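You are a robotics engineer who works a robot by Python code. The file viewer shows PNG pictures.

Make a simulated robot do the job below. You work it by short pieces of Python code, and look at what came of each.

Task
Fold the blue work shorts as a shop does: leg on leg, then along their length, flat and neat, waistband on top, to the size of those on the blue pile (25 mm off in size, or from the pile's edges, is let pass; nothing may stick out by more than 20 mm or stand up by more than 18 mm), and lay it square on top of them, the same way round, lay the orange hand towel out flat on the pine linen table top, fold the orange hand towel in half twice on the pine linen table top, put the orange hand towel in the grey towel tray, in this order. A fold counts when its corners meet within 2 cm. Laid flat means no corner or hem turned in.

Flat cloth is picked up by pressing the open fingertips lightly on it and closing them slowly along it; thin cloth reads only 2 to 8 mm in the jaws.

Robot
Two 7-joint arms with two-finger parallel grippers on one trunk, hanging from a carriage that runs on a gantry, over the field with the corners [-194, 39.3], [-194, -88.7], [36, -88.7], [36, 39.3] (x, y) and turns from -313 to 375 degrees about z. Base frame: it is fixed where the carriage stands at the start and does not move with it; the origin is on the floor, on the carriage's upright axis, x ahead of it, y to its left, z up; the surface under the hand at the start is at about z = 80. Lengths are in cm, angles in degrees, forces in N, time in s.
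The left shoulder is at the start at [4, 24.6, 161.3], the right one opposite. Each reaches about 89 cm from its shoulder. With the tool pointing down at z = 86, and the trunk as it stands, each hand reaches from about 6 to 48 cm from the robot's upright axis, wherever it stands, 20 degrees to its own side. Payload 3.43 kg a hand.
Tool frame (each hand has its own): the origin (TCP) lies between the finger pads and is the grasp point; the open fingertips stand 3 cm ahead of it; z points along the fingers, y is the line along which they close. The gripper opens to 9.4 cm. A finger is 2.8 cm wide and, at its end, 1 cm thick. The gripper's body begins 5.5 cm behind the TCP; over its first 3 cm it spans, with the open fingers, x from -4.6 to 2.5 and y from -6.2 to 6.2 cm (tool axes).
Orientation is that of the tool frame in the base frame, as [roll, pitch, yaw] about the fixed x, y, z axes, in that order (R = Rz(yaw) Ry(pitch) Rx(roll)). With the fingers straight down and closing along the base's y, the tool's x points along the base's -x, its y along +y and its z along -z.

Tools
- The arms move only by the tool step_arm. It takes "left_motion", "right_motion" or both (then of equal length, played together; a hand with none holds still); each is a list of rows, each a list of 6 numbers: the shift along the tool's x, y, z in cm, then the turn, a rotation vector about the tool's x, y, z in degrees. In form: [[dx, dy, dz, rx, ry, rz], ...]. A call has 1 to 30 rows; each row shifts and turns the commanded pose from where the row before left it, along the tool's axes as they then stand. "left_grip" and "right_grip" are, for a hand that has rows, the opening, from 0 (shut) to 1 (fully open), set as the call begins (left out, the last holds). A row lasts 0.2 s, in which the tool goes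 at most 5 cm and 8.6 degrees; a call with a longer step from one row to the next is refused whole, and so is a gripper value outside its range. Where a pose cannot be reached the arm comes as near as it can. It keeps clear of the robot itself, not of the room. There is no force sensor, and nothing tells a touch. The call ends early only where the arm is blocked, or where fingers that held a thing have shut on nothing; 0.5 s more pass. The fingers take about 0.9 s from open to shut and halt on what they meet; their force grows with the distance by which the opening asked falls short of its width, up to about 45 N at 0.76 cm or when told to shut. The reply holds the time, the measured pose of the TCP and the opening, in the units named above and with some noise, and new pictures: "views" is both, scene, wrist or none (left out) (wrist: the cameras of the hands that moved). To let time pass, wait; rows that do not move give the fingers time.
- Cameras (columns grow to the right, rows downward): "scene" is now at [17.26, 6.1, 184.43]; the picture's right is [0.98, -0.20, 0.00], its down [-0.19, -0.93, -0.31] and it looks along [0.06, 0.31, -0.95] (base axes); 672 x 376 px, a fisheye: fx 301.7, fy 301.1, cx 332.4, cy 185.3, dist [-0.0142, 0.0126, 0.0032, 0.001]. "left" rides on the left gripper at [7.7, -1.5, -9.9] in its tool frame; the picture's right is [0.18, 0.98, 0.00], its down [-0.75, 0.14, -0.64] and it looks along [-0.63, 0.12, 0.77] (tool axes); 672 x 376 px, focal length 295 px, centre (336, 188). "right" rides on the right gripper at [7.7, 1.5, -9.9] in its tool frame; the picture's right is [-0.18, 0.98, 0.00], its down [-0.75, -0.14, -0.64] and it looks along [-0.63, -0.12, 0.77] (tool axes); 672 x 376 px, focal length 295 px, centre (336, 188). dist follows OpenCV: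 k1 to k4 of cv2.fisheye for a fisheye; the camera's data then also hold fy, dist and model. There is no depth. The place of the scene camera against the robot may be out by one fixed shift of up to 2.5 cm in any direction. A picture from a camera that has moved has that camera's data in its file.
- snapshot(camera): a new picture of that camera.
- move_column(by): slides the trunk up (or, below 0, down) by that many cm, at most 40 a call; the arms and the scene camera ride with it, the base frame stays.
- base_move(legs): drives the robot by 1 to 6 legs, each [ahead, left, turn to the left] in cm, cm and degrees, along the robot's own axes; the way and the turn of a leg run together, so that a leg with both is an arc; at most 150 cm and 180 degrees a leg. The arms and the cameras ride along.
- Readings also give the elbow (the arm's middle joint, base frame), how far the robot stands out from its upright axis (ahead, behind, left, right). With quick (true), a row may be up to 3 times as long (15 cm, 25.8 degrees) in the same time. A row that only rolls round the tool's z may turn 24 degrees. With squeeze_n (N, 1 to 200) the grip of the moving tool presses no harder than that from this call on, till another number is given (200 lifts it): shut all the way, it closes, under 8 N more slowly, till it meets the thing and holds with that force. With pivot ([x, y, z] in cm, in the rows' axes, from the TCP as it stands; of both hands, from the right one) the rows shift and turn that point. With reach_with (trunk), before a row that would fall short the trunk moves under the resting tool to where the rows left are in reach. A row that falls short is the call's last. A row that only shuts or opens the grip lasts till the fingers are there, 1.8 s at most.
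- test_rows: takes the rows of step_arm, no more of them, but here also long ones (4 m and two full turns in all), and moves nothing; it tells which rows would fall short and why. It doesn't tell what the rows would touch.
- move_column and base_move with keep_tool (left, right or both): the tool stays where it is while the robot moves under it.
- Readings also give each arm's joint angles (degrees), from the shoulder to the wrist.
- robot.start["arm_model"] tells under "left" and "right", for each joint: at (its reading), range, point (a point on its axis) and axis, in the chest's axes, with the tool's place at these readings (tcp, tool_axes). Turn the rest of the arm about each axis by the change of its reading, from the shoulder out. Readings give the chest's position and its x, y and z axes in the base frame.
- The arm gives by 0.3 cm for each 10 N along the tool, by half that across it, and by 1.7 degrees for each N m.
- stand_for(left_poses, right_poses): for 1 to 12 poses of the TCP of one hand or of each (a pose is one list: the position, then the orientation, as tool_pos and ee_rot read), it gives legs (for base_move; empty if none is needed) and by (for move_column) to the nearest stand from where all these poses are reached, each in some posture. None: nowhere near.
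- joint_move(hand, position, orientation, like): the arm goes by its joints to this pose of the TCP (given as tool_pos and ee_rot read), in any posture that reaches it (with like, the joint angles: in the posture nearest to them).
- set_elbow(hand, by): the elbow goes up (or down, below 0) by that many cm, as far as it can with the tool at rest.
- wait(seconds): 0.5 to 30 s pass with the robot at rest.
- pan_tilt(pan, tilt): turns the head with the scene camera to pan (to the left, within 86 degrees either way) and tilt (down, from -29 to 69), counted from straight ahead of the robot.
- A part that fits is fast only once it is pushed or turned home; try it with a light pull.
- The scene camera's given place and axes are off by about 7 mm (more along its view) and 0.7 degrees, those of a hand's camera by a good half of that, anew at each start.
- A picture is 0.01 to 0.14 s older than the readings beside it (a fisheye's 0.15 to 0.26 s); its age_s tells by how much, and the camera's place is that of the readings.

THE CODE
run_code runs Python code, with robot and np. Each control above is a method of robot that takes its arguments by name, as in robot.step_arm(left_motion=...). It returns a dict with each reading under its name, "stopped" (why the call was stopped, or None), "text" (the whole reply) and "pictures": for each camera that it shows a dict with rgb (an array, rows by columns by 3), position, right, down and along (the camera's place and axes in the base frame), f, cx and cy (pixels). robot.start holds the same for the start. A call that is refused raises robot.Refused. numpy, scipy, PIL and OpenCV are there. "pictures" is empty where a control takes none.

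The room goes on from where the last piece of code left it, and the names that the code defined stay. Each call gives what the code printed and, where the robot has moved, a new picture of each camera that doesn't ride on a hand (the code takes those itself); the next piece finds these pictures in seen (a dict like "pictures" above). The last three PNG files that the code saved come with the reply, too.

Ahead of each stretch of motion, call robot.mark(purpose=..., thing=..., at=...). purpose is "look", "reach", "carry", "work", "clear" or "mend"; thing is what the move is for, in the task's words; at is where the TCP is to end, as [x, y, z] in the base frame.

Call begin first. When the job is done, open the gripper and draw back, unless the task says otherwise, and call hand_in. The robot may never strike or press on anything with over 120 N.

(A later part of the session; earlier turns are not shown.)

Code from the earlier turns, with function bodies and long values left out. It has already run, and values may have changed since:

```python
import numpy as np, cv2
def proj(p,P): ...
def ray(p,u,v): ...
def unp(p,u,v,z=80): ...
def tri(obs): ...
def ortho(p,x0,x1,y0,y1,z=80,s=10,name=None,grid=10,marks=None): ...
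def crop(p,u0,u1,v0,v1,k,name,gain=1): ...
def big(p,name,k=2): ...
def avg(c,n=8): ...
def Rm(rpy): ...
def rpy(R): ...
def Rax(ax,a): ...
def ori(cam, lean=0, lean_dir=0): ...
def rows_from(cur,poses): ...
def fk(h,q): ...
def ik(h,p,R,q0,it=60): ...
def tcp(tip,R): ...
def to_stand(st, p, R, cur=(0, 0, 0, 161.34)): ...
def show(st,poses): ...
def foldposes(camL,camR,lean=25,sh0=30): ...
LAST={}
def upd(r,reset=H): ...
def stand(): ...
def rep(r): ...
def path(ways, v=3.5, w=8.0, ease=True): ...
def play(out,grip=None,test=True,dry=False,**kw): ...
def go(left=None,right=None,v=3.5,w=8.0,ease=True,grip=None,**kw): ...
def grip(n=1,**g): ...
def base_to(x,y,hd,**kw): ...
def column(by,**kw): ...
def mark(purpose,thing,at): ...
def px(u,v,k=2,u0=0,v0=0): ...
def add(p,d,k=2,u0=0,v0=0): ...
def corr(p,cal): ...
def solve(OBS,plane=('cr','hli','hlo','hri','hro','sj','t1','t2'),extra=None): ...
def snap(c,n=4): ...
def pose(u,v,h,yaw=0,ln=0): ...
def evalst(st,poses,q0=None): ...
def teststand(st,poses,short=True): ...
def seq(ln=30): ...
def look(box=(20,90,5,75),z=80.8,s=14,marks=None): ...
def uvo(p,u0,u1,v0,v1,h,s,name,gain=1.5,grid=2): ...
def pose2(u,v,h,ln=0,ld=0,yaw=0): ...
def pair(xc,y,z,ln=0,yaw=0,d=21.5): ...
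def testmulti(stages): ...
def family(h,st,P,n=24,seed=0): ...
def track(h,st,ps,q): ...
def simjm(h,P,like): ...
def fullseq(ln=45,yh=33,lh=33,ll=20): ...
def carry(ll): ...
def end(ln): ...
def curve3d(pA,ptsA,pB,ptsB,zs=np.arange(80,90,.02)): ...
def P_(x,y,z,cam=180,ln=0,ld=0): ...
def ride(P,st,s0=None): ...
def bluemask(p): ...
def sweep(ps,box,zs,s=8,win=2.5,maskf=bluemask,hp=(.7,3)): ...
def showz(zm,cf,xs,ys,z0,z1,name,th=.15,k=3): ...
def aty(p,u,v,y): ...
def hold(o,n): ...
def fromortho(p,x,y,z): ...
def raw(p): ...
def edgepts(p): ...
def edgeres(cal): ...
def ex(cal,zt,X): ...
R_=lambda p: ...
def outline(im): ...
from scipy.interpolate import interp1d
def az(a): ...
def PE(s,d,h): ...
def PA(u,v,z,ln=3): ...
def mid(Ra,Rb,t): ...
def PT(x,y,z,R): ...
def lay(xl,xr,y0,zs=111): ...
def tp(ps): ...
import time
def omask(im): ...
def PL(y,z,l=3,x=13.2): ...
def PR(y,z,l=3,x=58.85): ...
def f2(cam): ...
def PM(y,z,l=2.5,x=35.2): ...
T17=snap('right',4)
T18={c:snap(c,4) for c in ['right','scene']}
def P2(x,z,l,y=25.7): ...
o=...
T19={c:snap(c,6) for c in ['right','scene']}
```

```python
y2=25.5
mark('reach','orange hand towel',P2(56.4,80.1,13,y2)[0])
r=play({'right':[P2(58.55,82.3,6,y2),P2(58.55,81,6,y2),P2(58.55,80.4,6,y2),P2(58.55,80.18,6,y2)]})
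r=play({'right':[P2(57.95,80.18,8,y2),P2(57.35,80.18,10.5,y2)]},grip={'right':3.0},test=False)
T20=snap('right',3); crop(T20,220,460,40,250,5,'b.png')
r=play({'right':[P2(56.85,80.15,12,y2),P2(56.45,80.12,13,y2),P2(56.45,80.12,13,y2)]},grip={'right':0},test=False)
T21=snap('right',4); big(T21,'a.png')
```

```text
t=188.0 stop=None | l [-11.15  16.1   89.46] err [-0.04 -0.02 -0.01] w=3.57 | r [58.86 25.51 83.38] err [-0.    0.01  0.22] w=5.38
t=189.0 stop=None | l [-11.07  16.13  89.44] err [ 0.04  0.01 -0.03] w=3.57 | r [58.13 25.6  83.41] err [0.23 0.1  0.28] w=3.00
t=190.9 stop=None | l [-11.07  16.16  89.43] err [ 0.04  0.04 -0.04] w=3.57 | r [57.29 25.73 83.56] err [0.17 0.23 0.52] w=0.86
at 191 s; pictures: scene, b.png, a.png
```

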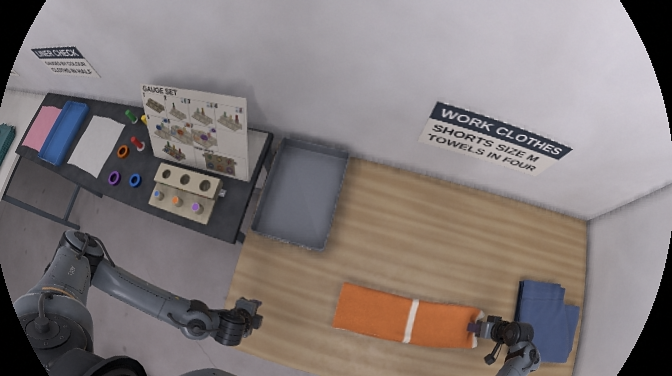

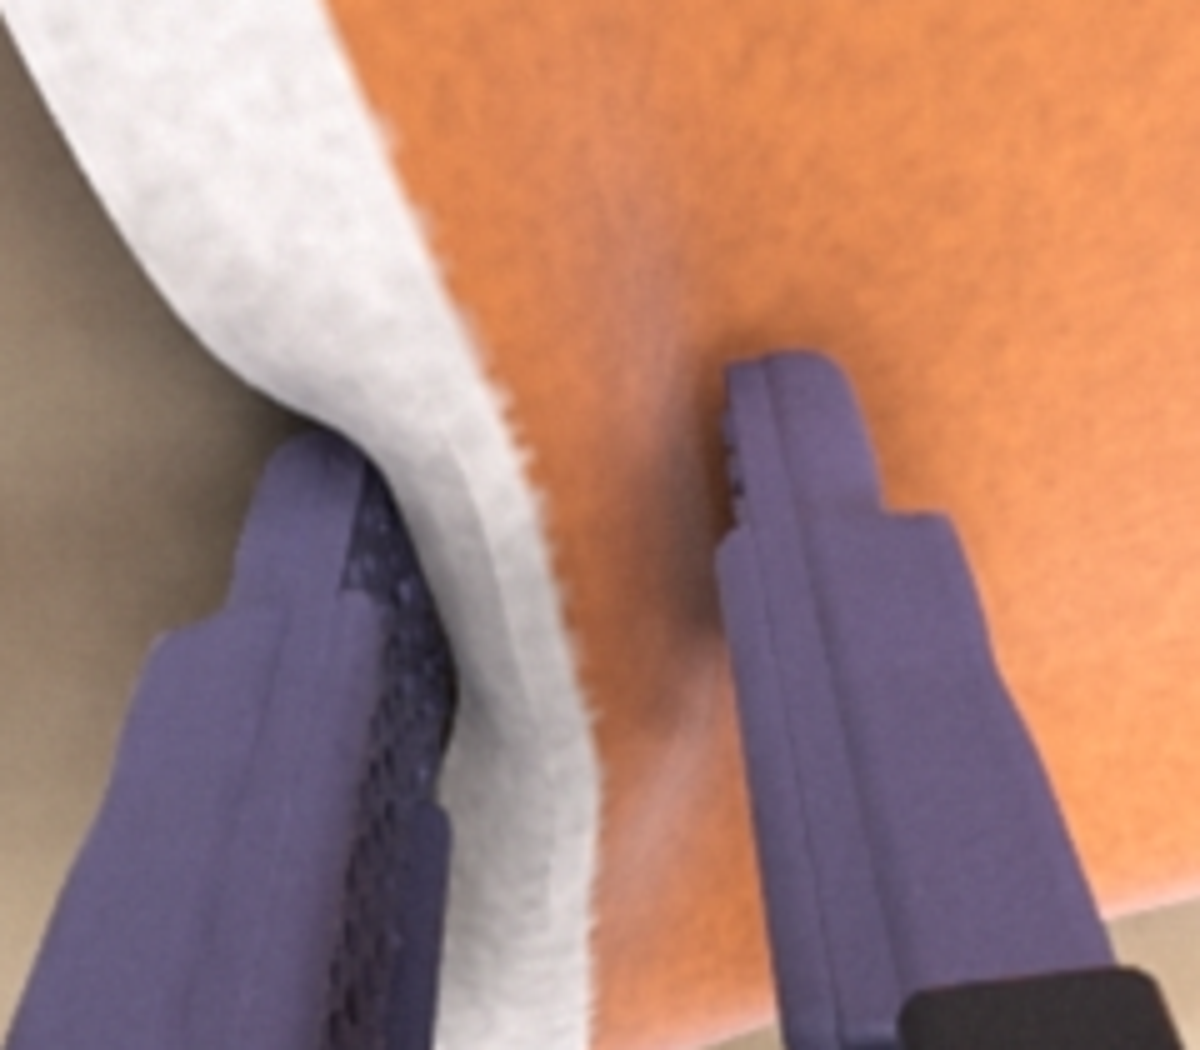

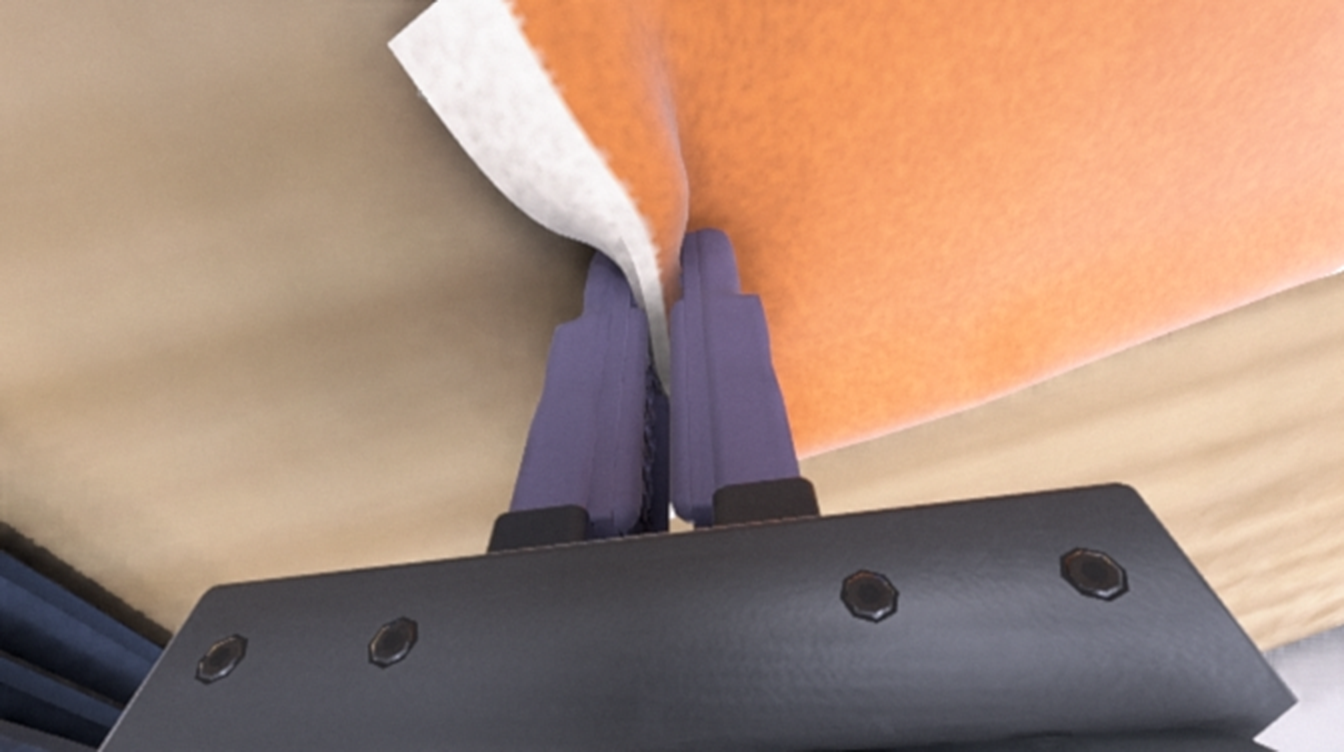

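```python
W=[(56,82.8,12,25.6),(47.5,90.5,4,25.5),(36,99,-10,25.35),(25.5,92,-24,25.2),(19.5,86.3,-32,25.1),(16.8,84.0,-35,25.1)]
ps=[P2(x,z,l,y) for x,z,l,y in W]
o=path({'right':ps},v=[1.5,2.8,3,3,2.4,1.6],w=6)
play(o,dry=True)
mark('work','orange hand towel',ps[-1][0])
n1=6
r=play({'right':o['right'][:n1]})
T22={c:snap(c,2) for c in ['right','scene']}; big(T22['right'],'a.png'); crop(T22['scene'],320,540,240,376,6,'b.png')
```

```text
23 rows: every row is in reach
t=192.5 stop=None | l [-11.13  16.12  89.47] err [-0.02  0.    0.  ] w=3.57 | r [49.39 25.5  92.28] err [ 0.02 -0.02  0.02] w=0.78
at 193 s; pictures: scene, a.png, b.png
```

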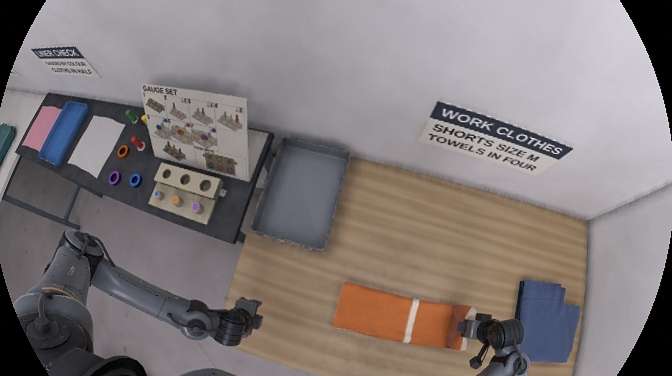

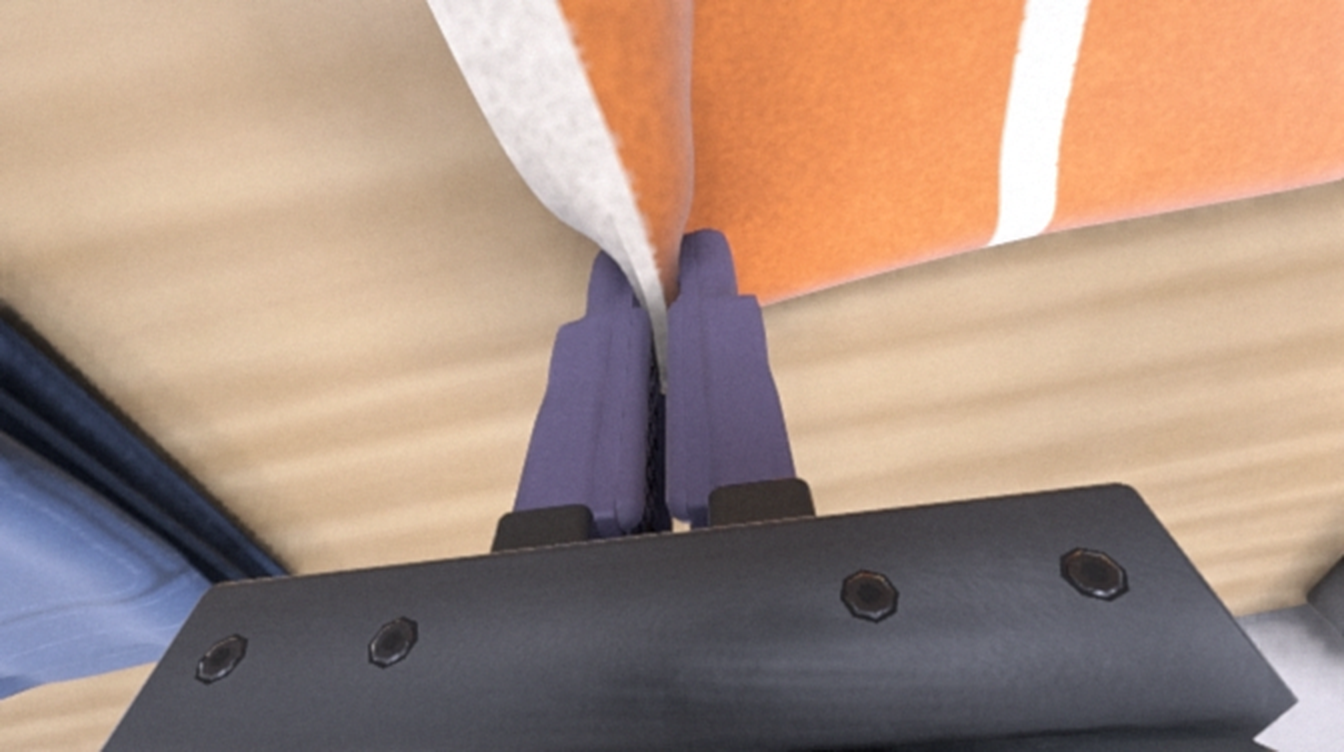

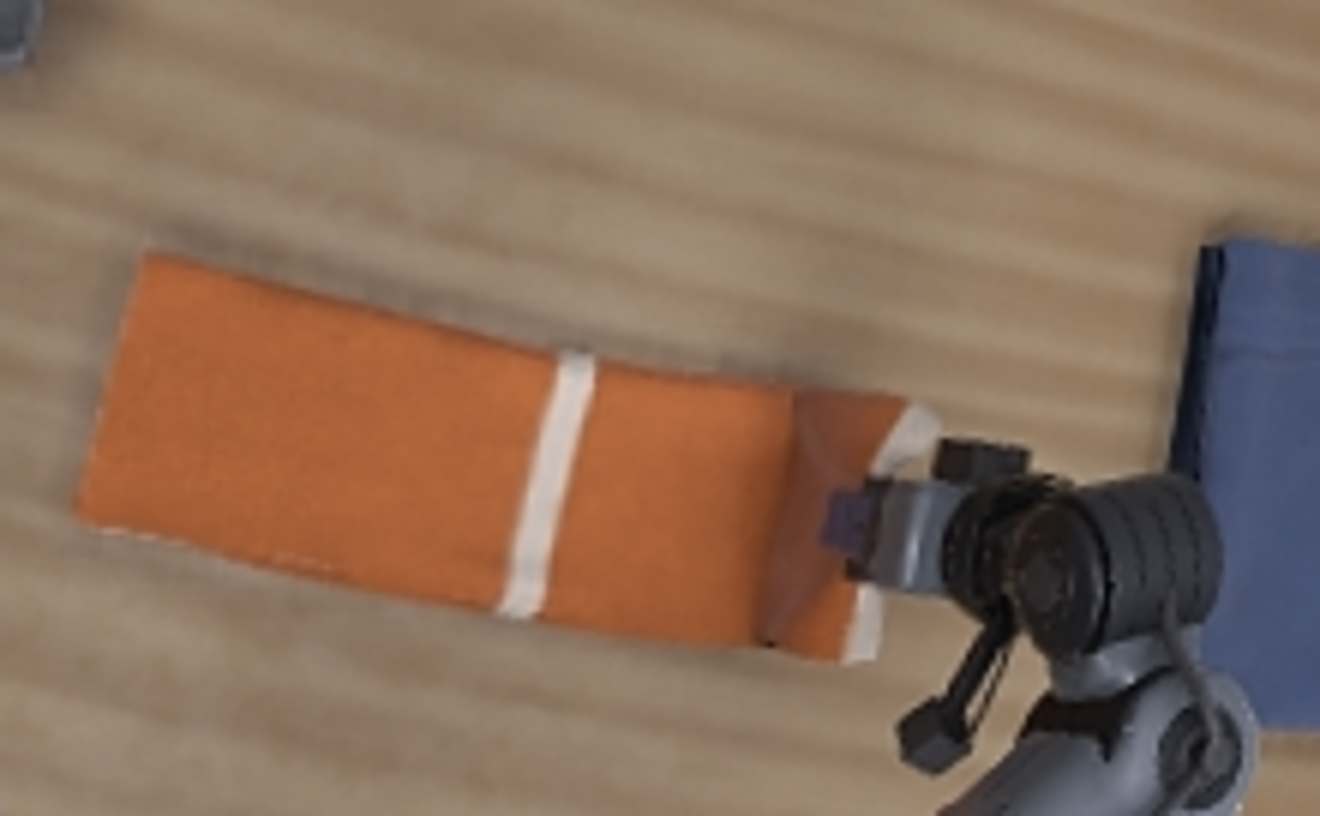

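```python
r=play({'right':o['right'][n1:]})
time.sleep(.5)
T23=look((0,45,10,40),81.2,28)
```

```text
t=196.7 stop=None | l [-11.14  16.11  89.46] err [-0.03 -0.01 -0.01] w=3.57 | r [15.11 25.21 86.55] err [0.03 0.11 0.09] w=0.71
at 197 s; pictures: scene, a.png, b.png, c.png
```

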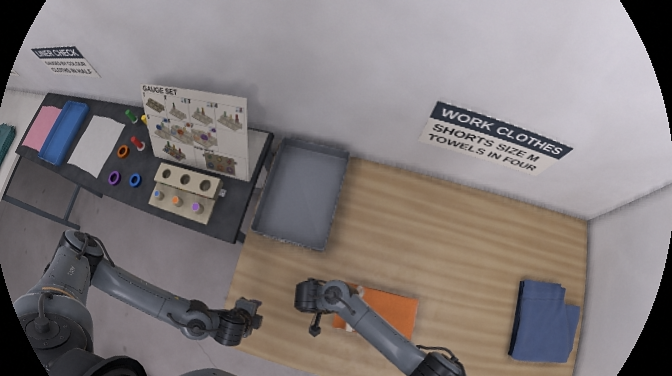

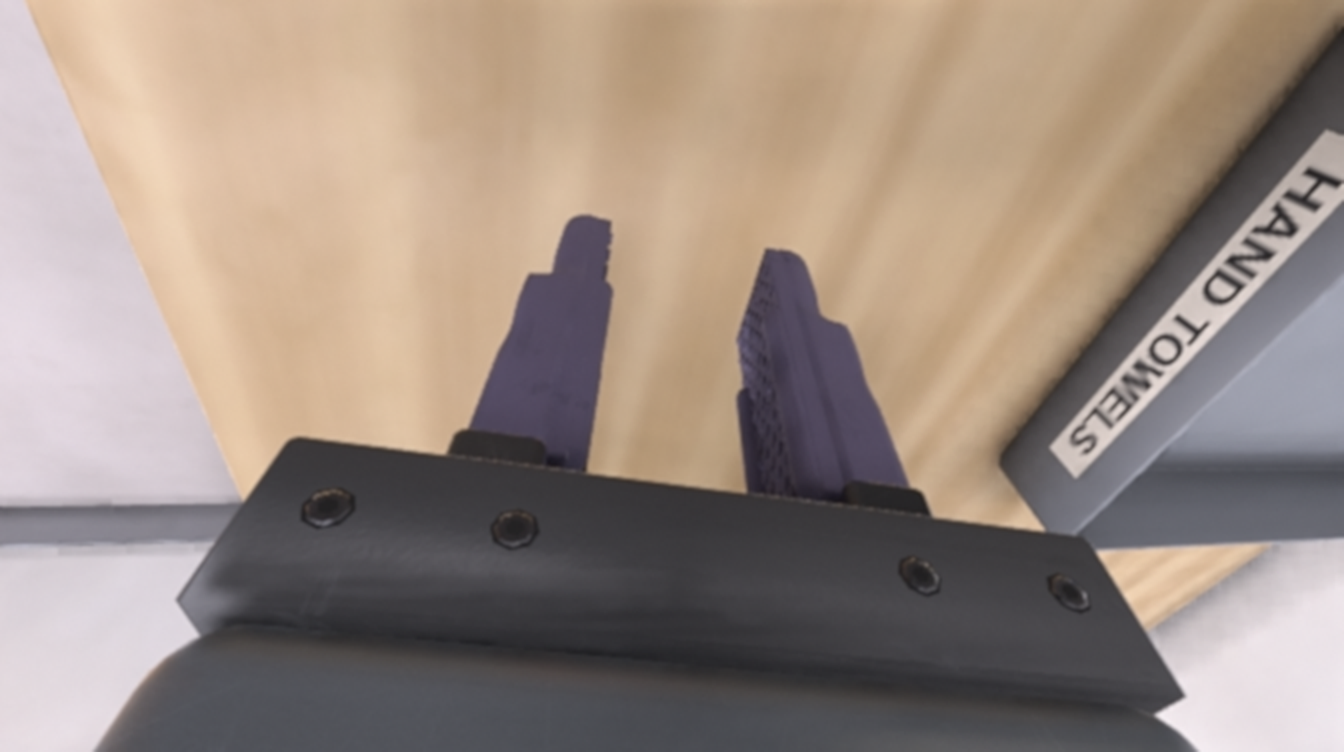

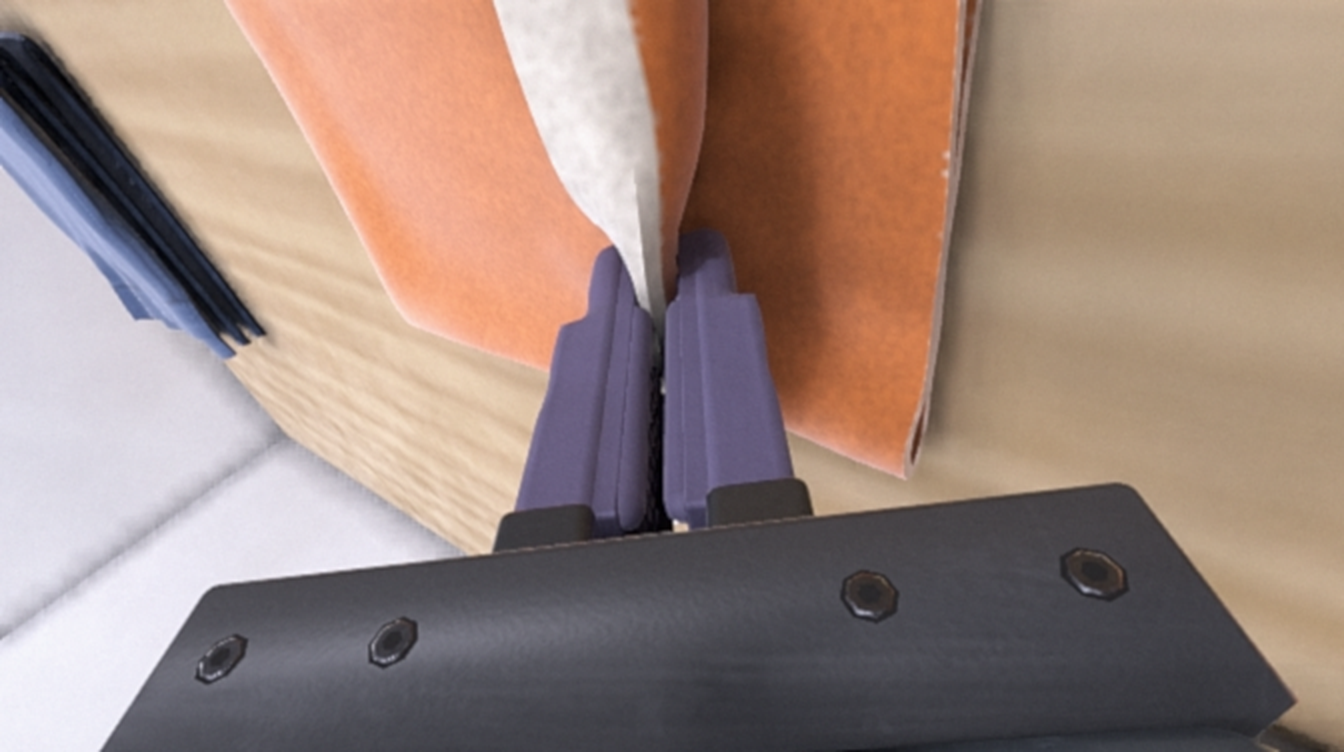

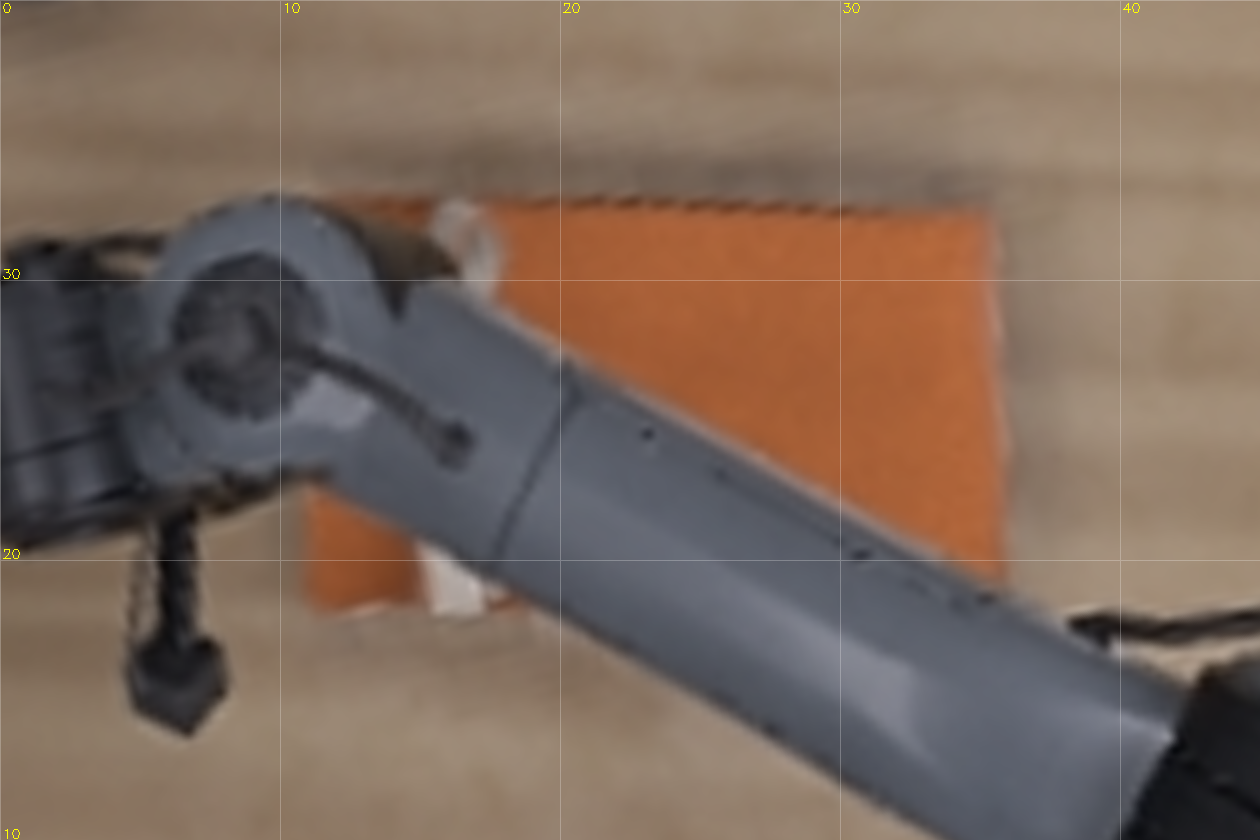

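```python
y2=25.05
r=go(right=[P2(15.6,82.5,-36,y2)],v=.9)
W=[(0,82.9,-36),(-.1,83.4,-36),(-.6,83.6,-34),(-1.8,83.9,-29),(-3.3,84.5,-23),(-4.6,85.6,-16),(-5.3,87,-10),(-5.4,88,-6)]
Rr=[P2(15.6+x,z,l,y2) for x,z,l in W]
mark('clear','orange hand towel',Rr[-1][0])
r=play({'right':Rr},grip={'right':4.0})
time.sleep(1)
T24=look((0,45,10,40),81.2,28)
```

```text
t=197.9 stop=None | l [-11.16  16.12  89.46] err [-0.05  0.   -0.01] w=3.57 | r [13.84 25.16 84.98] err [0.   0.11 0.05] w=0.71
t=200.0 stop=None | l [-11.18  16.11  89.46] err [-0.07 -0.01 -0.01] w=3.57 | r [ 9.87 25.15 91.06] err [-0.02  0.1   0.08] w=4.01
at 200 s; pictures: scene, a.png, b.png, c.png
```

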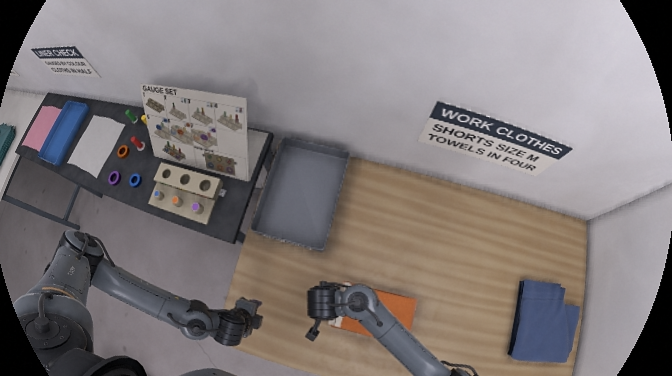

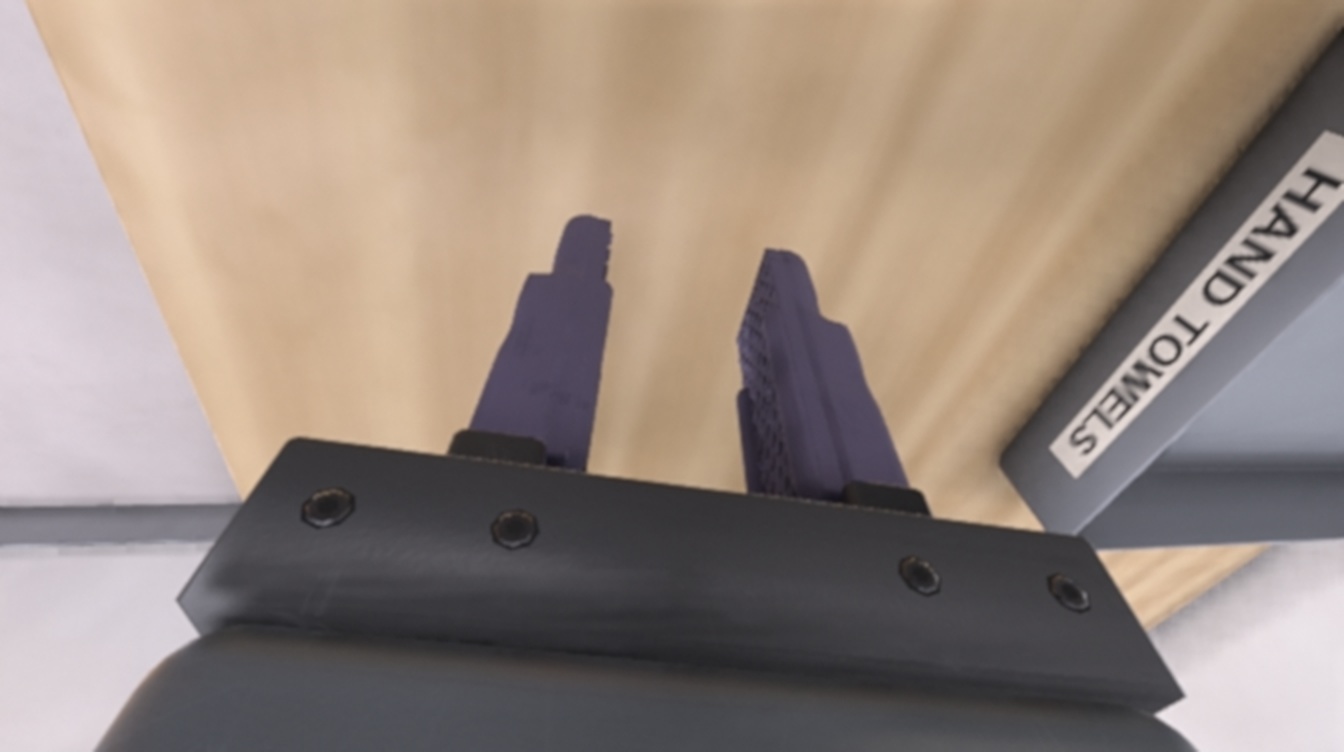

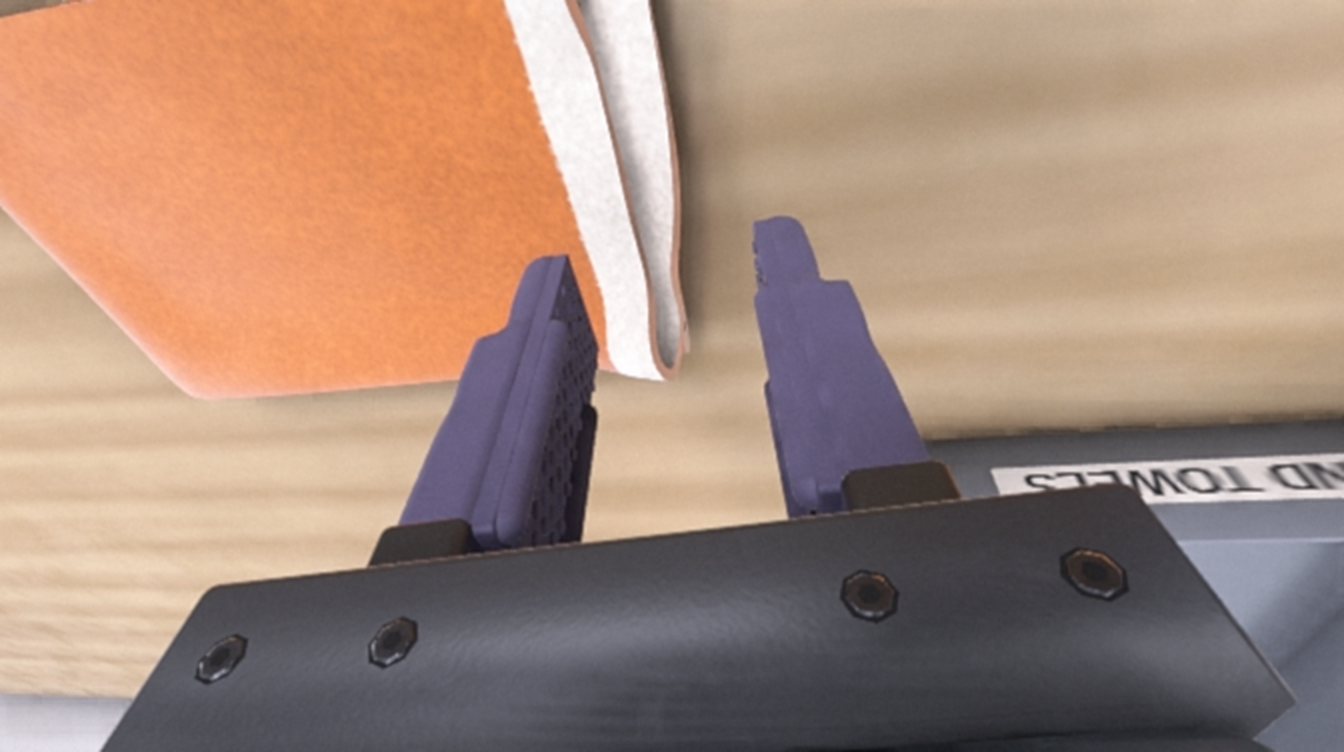

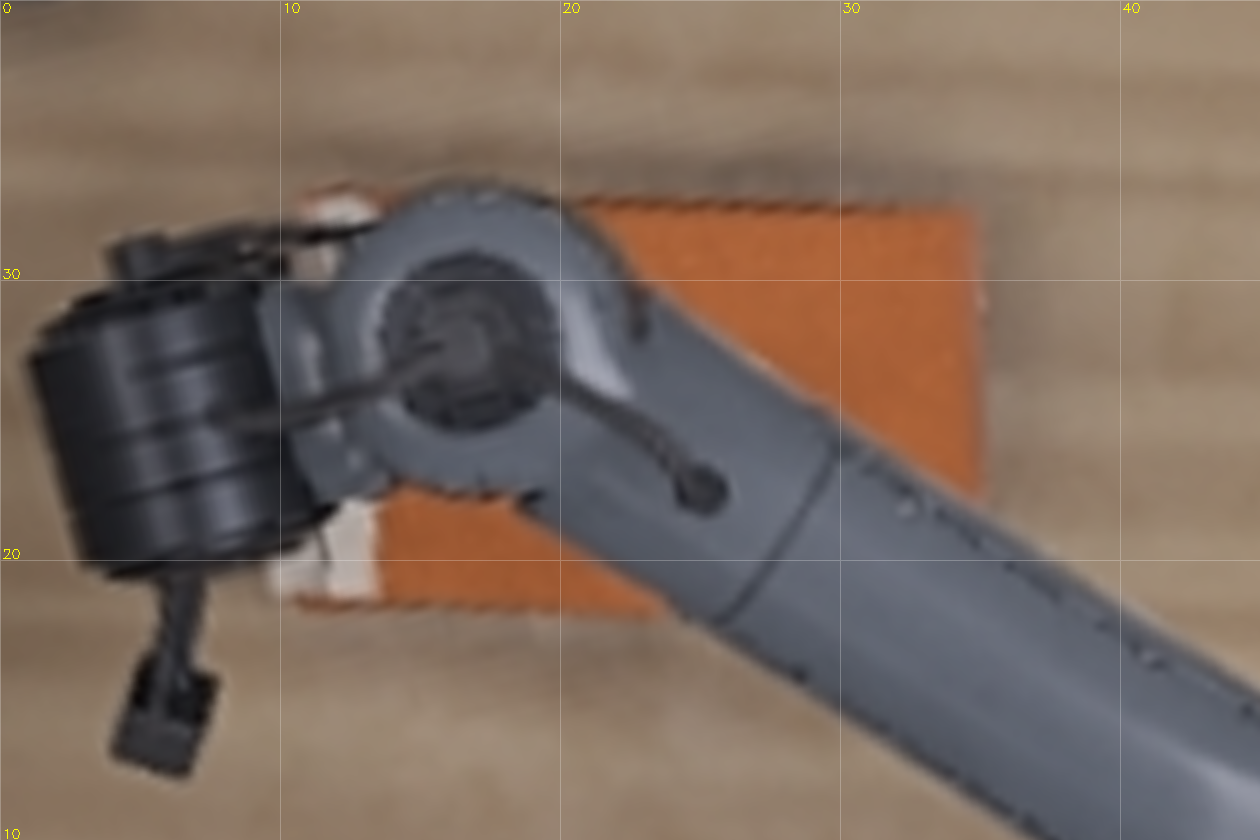

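```python
ps=[P_(15,18,90,278,8,290),P_(23,9,88,290,22,290)]
mark('clear','orange hand towel',ps[-1][0])
r=go(right=ps,v=3.2,w=7)
T25={c:snap(c,8) for c in ['right','scene']}
big(T25['right'],'a.png'); ortho(T25['scene'],5,40,12,38,81.3,36,'b.png',grid=5)
uv=proj(T25['right'],[12,19,81]).astype(int); print(uv)
crop(T25['right'],max(0,uv[0]-70),uv[0]+50,max(0,uv[1]-50),uv[1]+60,9,'c.png')
```

```text
t=202.5 stop=None | l [-11.17  16.12  89.46] err [-0.06  0.   -0.01] w=3.57 | r [23.39  8.06 90.87] err [0.01 0.12 0.09] w=4.01
[424 152]
at 203 s; pictures: scene, a.png, b.png, c.png
```

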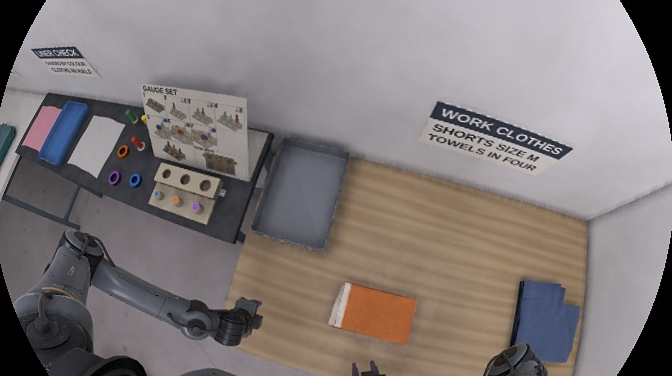

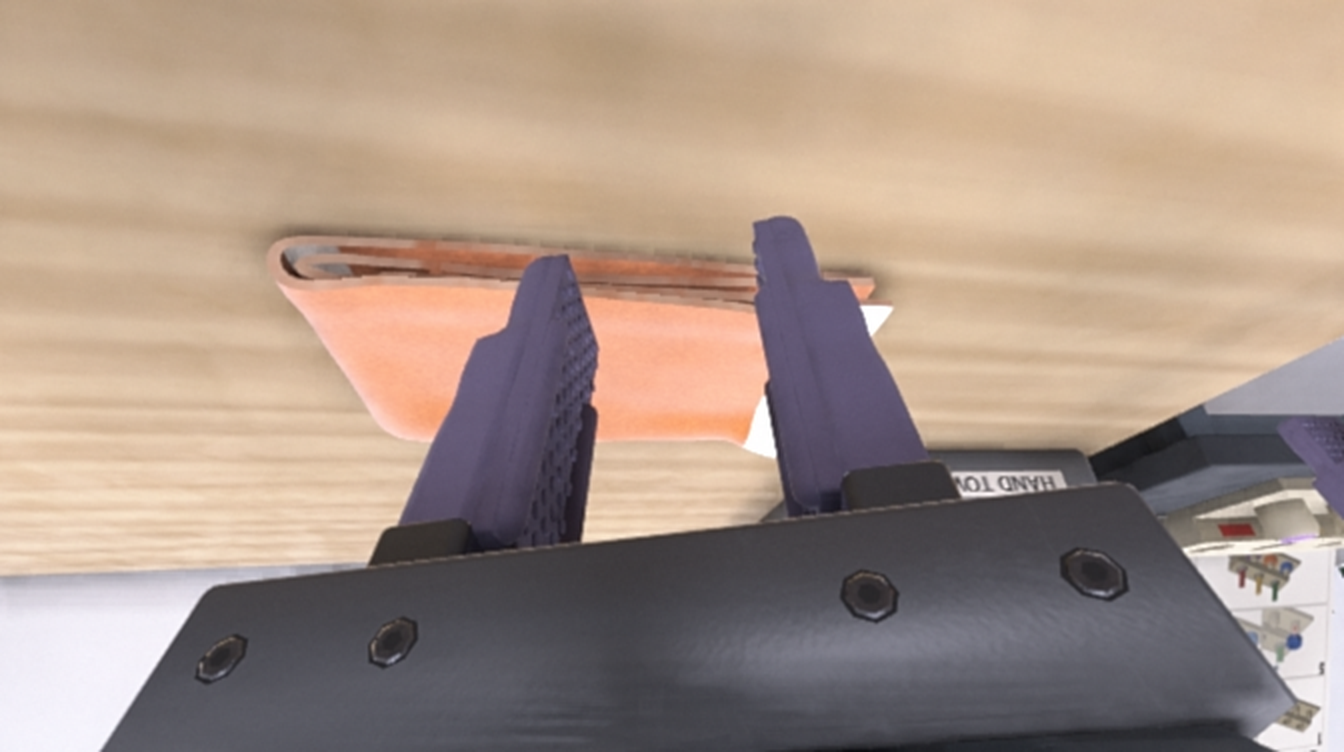

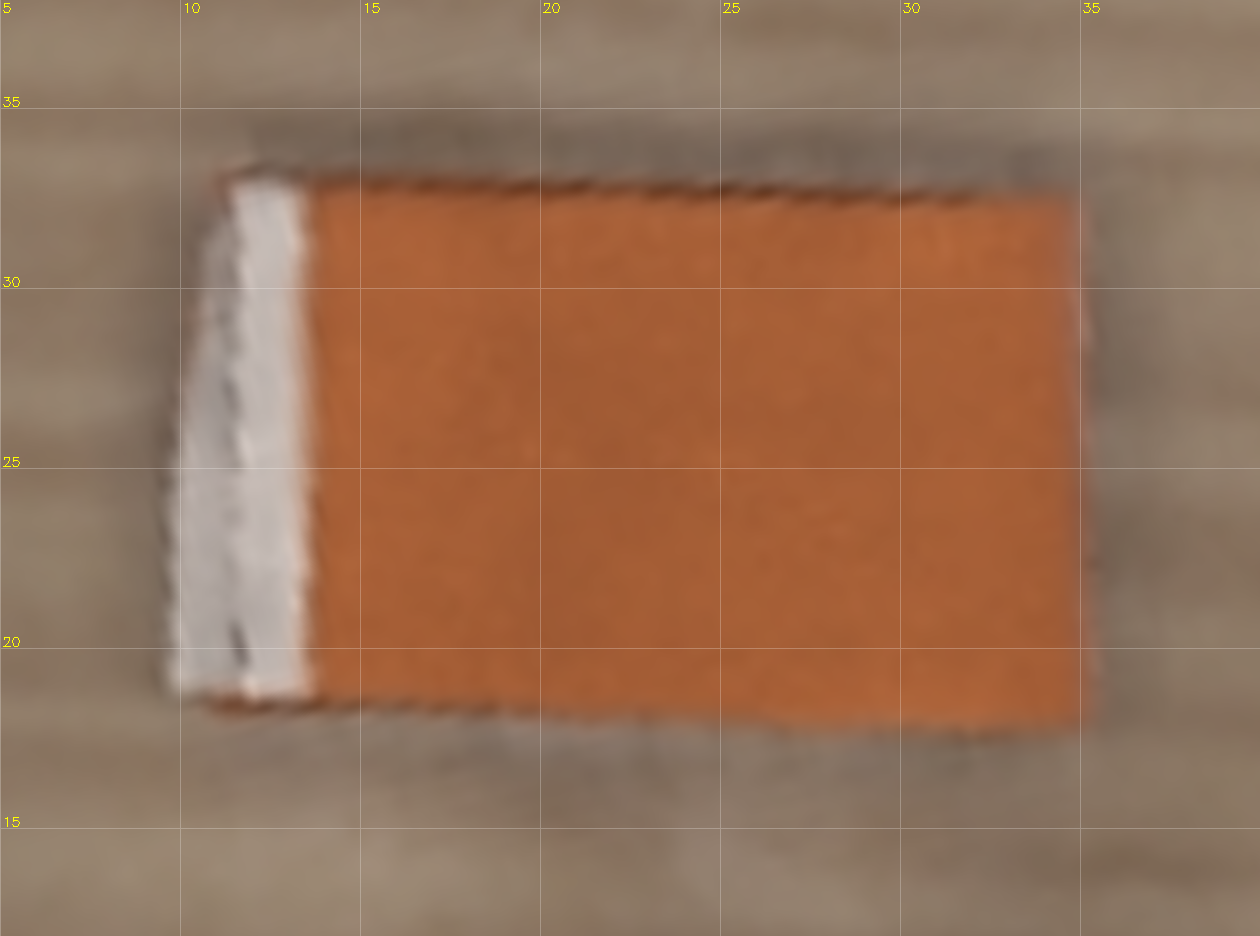

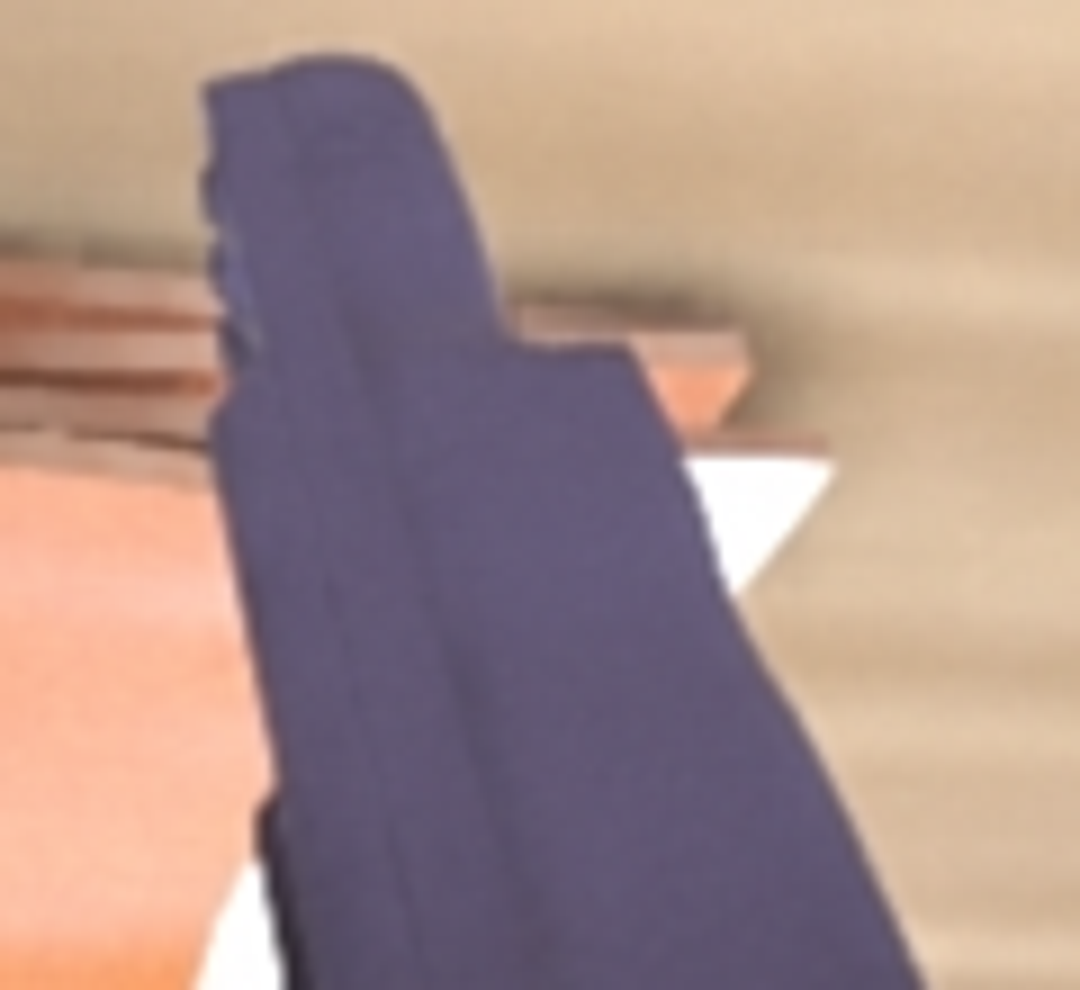

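```python
def P4(x,z,l=3,y=19.5): return P_(x,y,z,270,l,180)
mark('mend','orange hand towel',P4(13.6,84.6)[0])
r=go(right=[P_(17.5,15,86.5,279,8,270),P4(13.6,84.6)],v=[3,2.2],w=7,grip={'right':4.6})
T26=snap('right',8); big(T26,'a.png'); crop(T26,280,440,40,160,8,'b.png')
```

```text
t=204.6 stop=None | l [-11.14  16.11  89.46] err [-0.03 -0.01 -0.01] w=3.57 | r [13.49 19.57 87.61] err [0.05 0.07 0.01] w=4.62
at 205 s; pictures: scene, a.png, b.png
```

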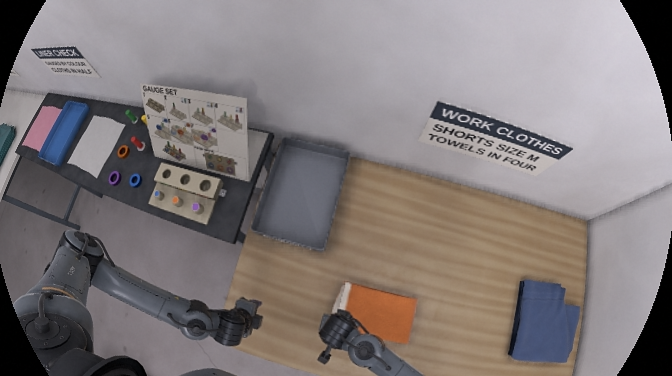

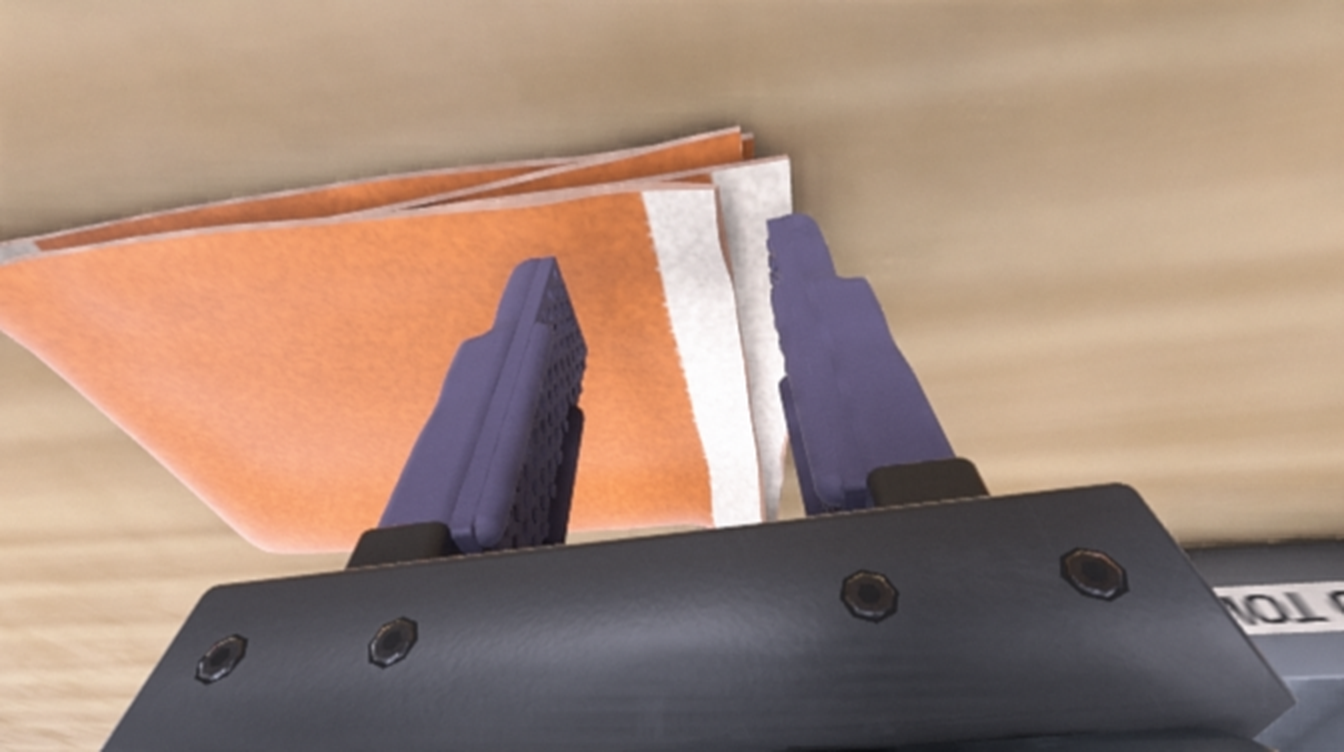

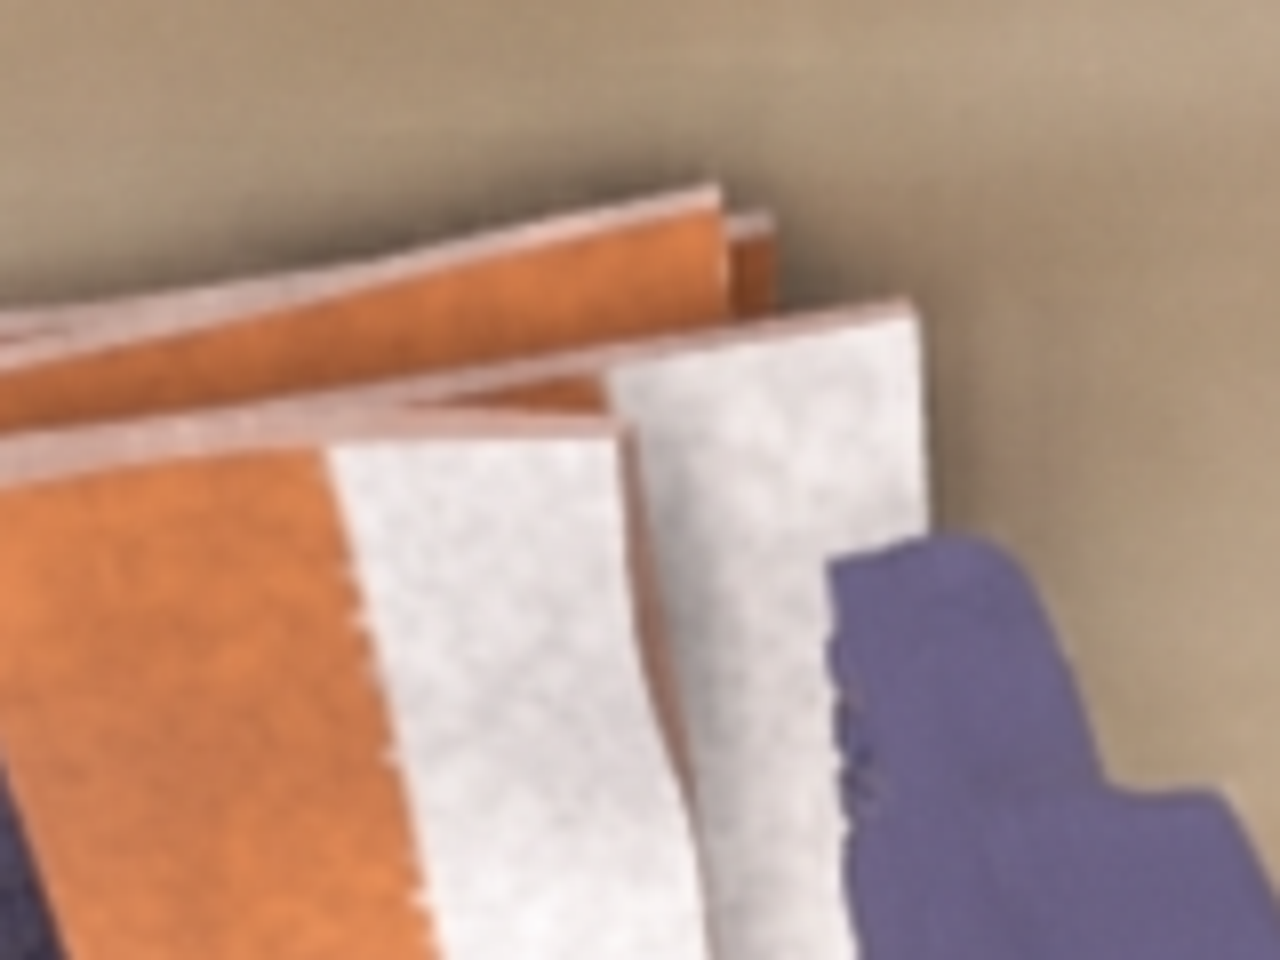

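```python
R24,R25,R26=T24['right'],T25['right'],T26
c=lambda u,v: px(u,v,8,280,40); c5=lambda u,v: px(u,v,9,354,102)
print('c2',*tri([(R26,*c(719,205)),(R25,*c5(748,365))]))
print('c3',*tri([(R26,*c(917,318)),(R25,*c5(836,462))]))
for z in [80.45]: print('c1',unp(R26,*c(774,235),z).round(2))
def curve(pa,ea,pb,eb,zs=np.arange(80,85,.04)):
    f=interp1d(np.linspace(0,1,len(eb)),np.array(eb),axis=0)(np.linspace(0,1,400))
    for uv in ea:
        b=min(((np.min(np.linalg.norm(f-proj(pb,unp(pa,*uv,z)),axis=1)),z) for z in zs)); print('  ',unp(pa,*uv,b[1]).round(2),round(b[0],1))
crop(R24,240,360,0,200,6,'a.png')
for z in [81.8,82.2,82.6,83]: print('c4',z,unp(R26,*c(617,437),z).round(2),proj(R24,unp(R26,*c(617,437),z)).round(1),proj(R25,unp(R26,*c(617,437),z)).round(1))
print('hem boundary'); curve(R26,[c(325,450),c(355,580),c(395,760),c(440,950),px(692,400),px(708,470)],R24,[px(*p) for p in [(503,0),(523,70),(545,130),(565,190),(585,255),(603,330),(610,370)]])
print('edge'); curve(R26,[c(617,437),c(632,600),c(680,800),c(703,950),px(752,420),px(760,500)],R24,[px(*p) for p in [(565,0),(590,60),(605,125),(622,190),(640,255),(648,310),(655,360)]])
```

```text
c2 [11.51817395 17.42720124 80.93684095] [array([-0.1,  0.1]), array([ 0.1, -0. ])]
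c3 [10.35918221 18.10888324 81.58760277] [array([-0.1,  0. ]), array([0., 0.])]
c1 [11.17 17.83 80.45]
c4 81.8 [12.32 18.49 81.8 ] [280.5 -29. ] [425.5 156.3]
c4 82.2 [12.31 18.32 82.2 ] [277.8 -32.4] [427.5 158.9]
c4 82.6 [12.29 18.15 82.6 ] [275.1 -36. ] [429.5 161.5]
c4 83 [12.27 17.99 83.  ] [272.1 -39.8] [431.5 164.3]
hem boundary
   [14.53 18.99 80.  ] 13.2
   [14.28 19.38 81.4 ] 3.1
   [14.11 20.27 82.4 ] 0.0
   [14.07 21.82 82.48] 0.1
   [13.91 24.96 82.68] 0.0
   [13.78 27.71 83.28] 0.1
edge
   [12.4  19.23 80.  ] 17.6
   [12.37 19.62 81.84] 4.4
   [12.21 20.84 82.48] 0.1
   [12.19 22.13 82.44] 0.2
   [12.09 26.16 82.64] 0.1
   [12.16 29.56 83.28] 0.2
at 205 s; pictures: a.png
```

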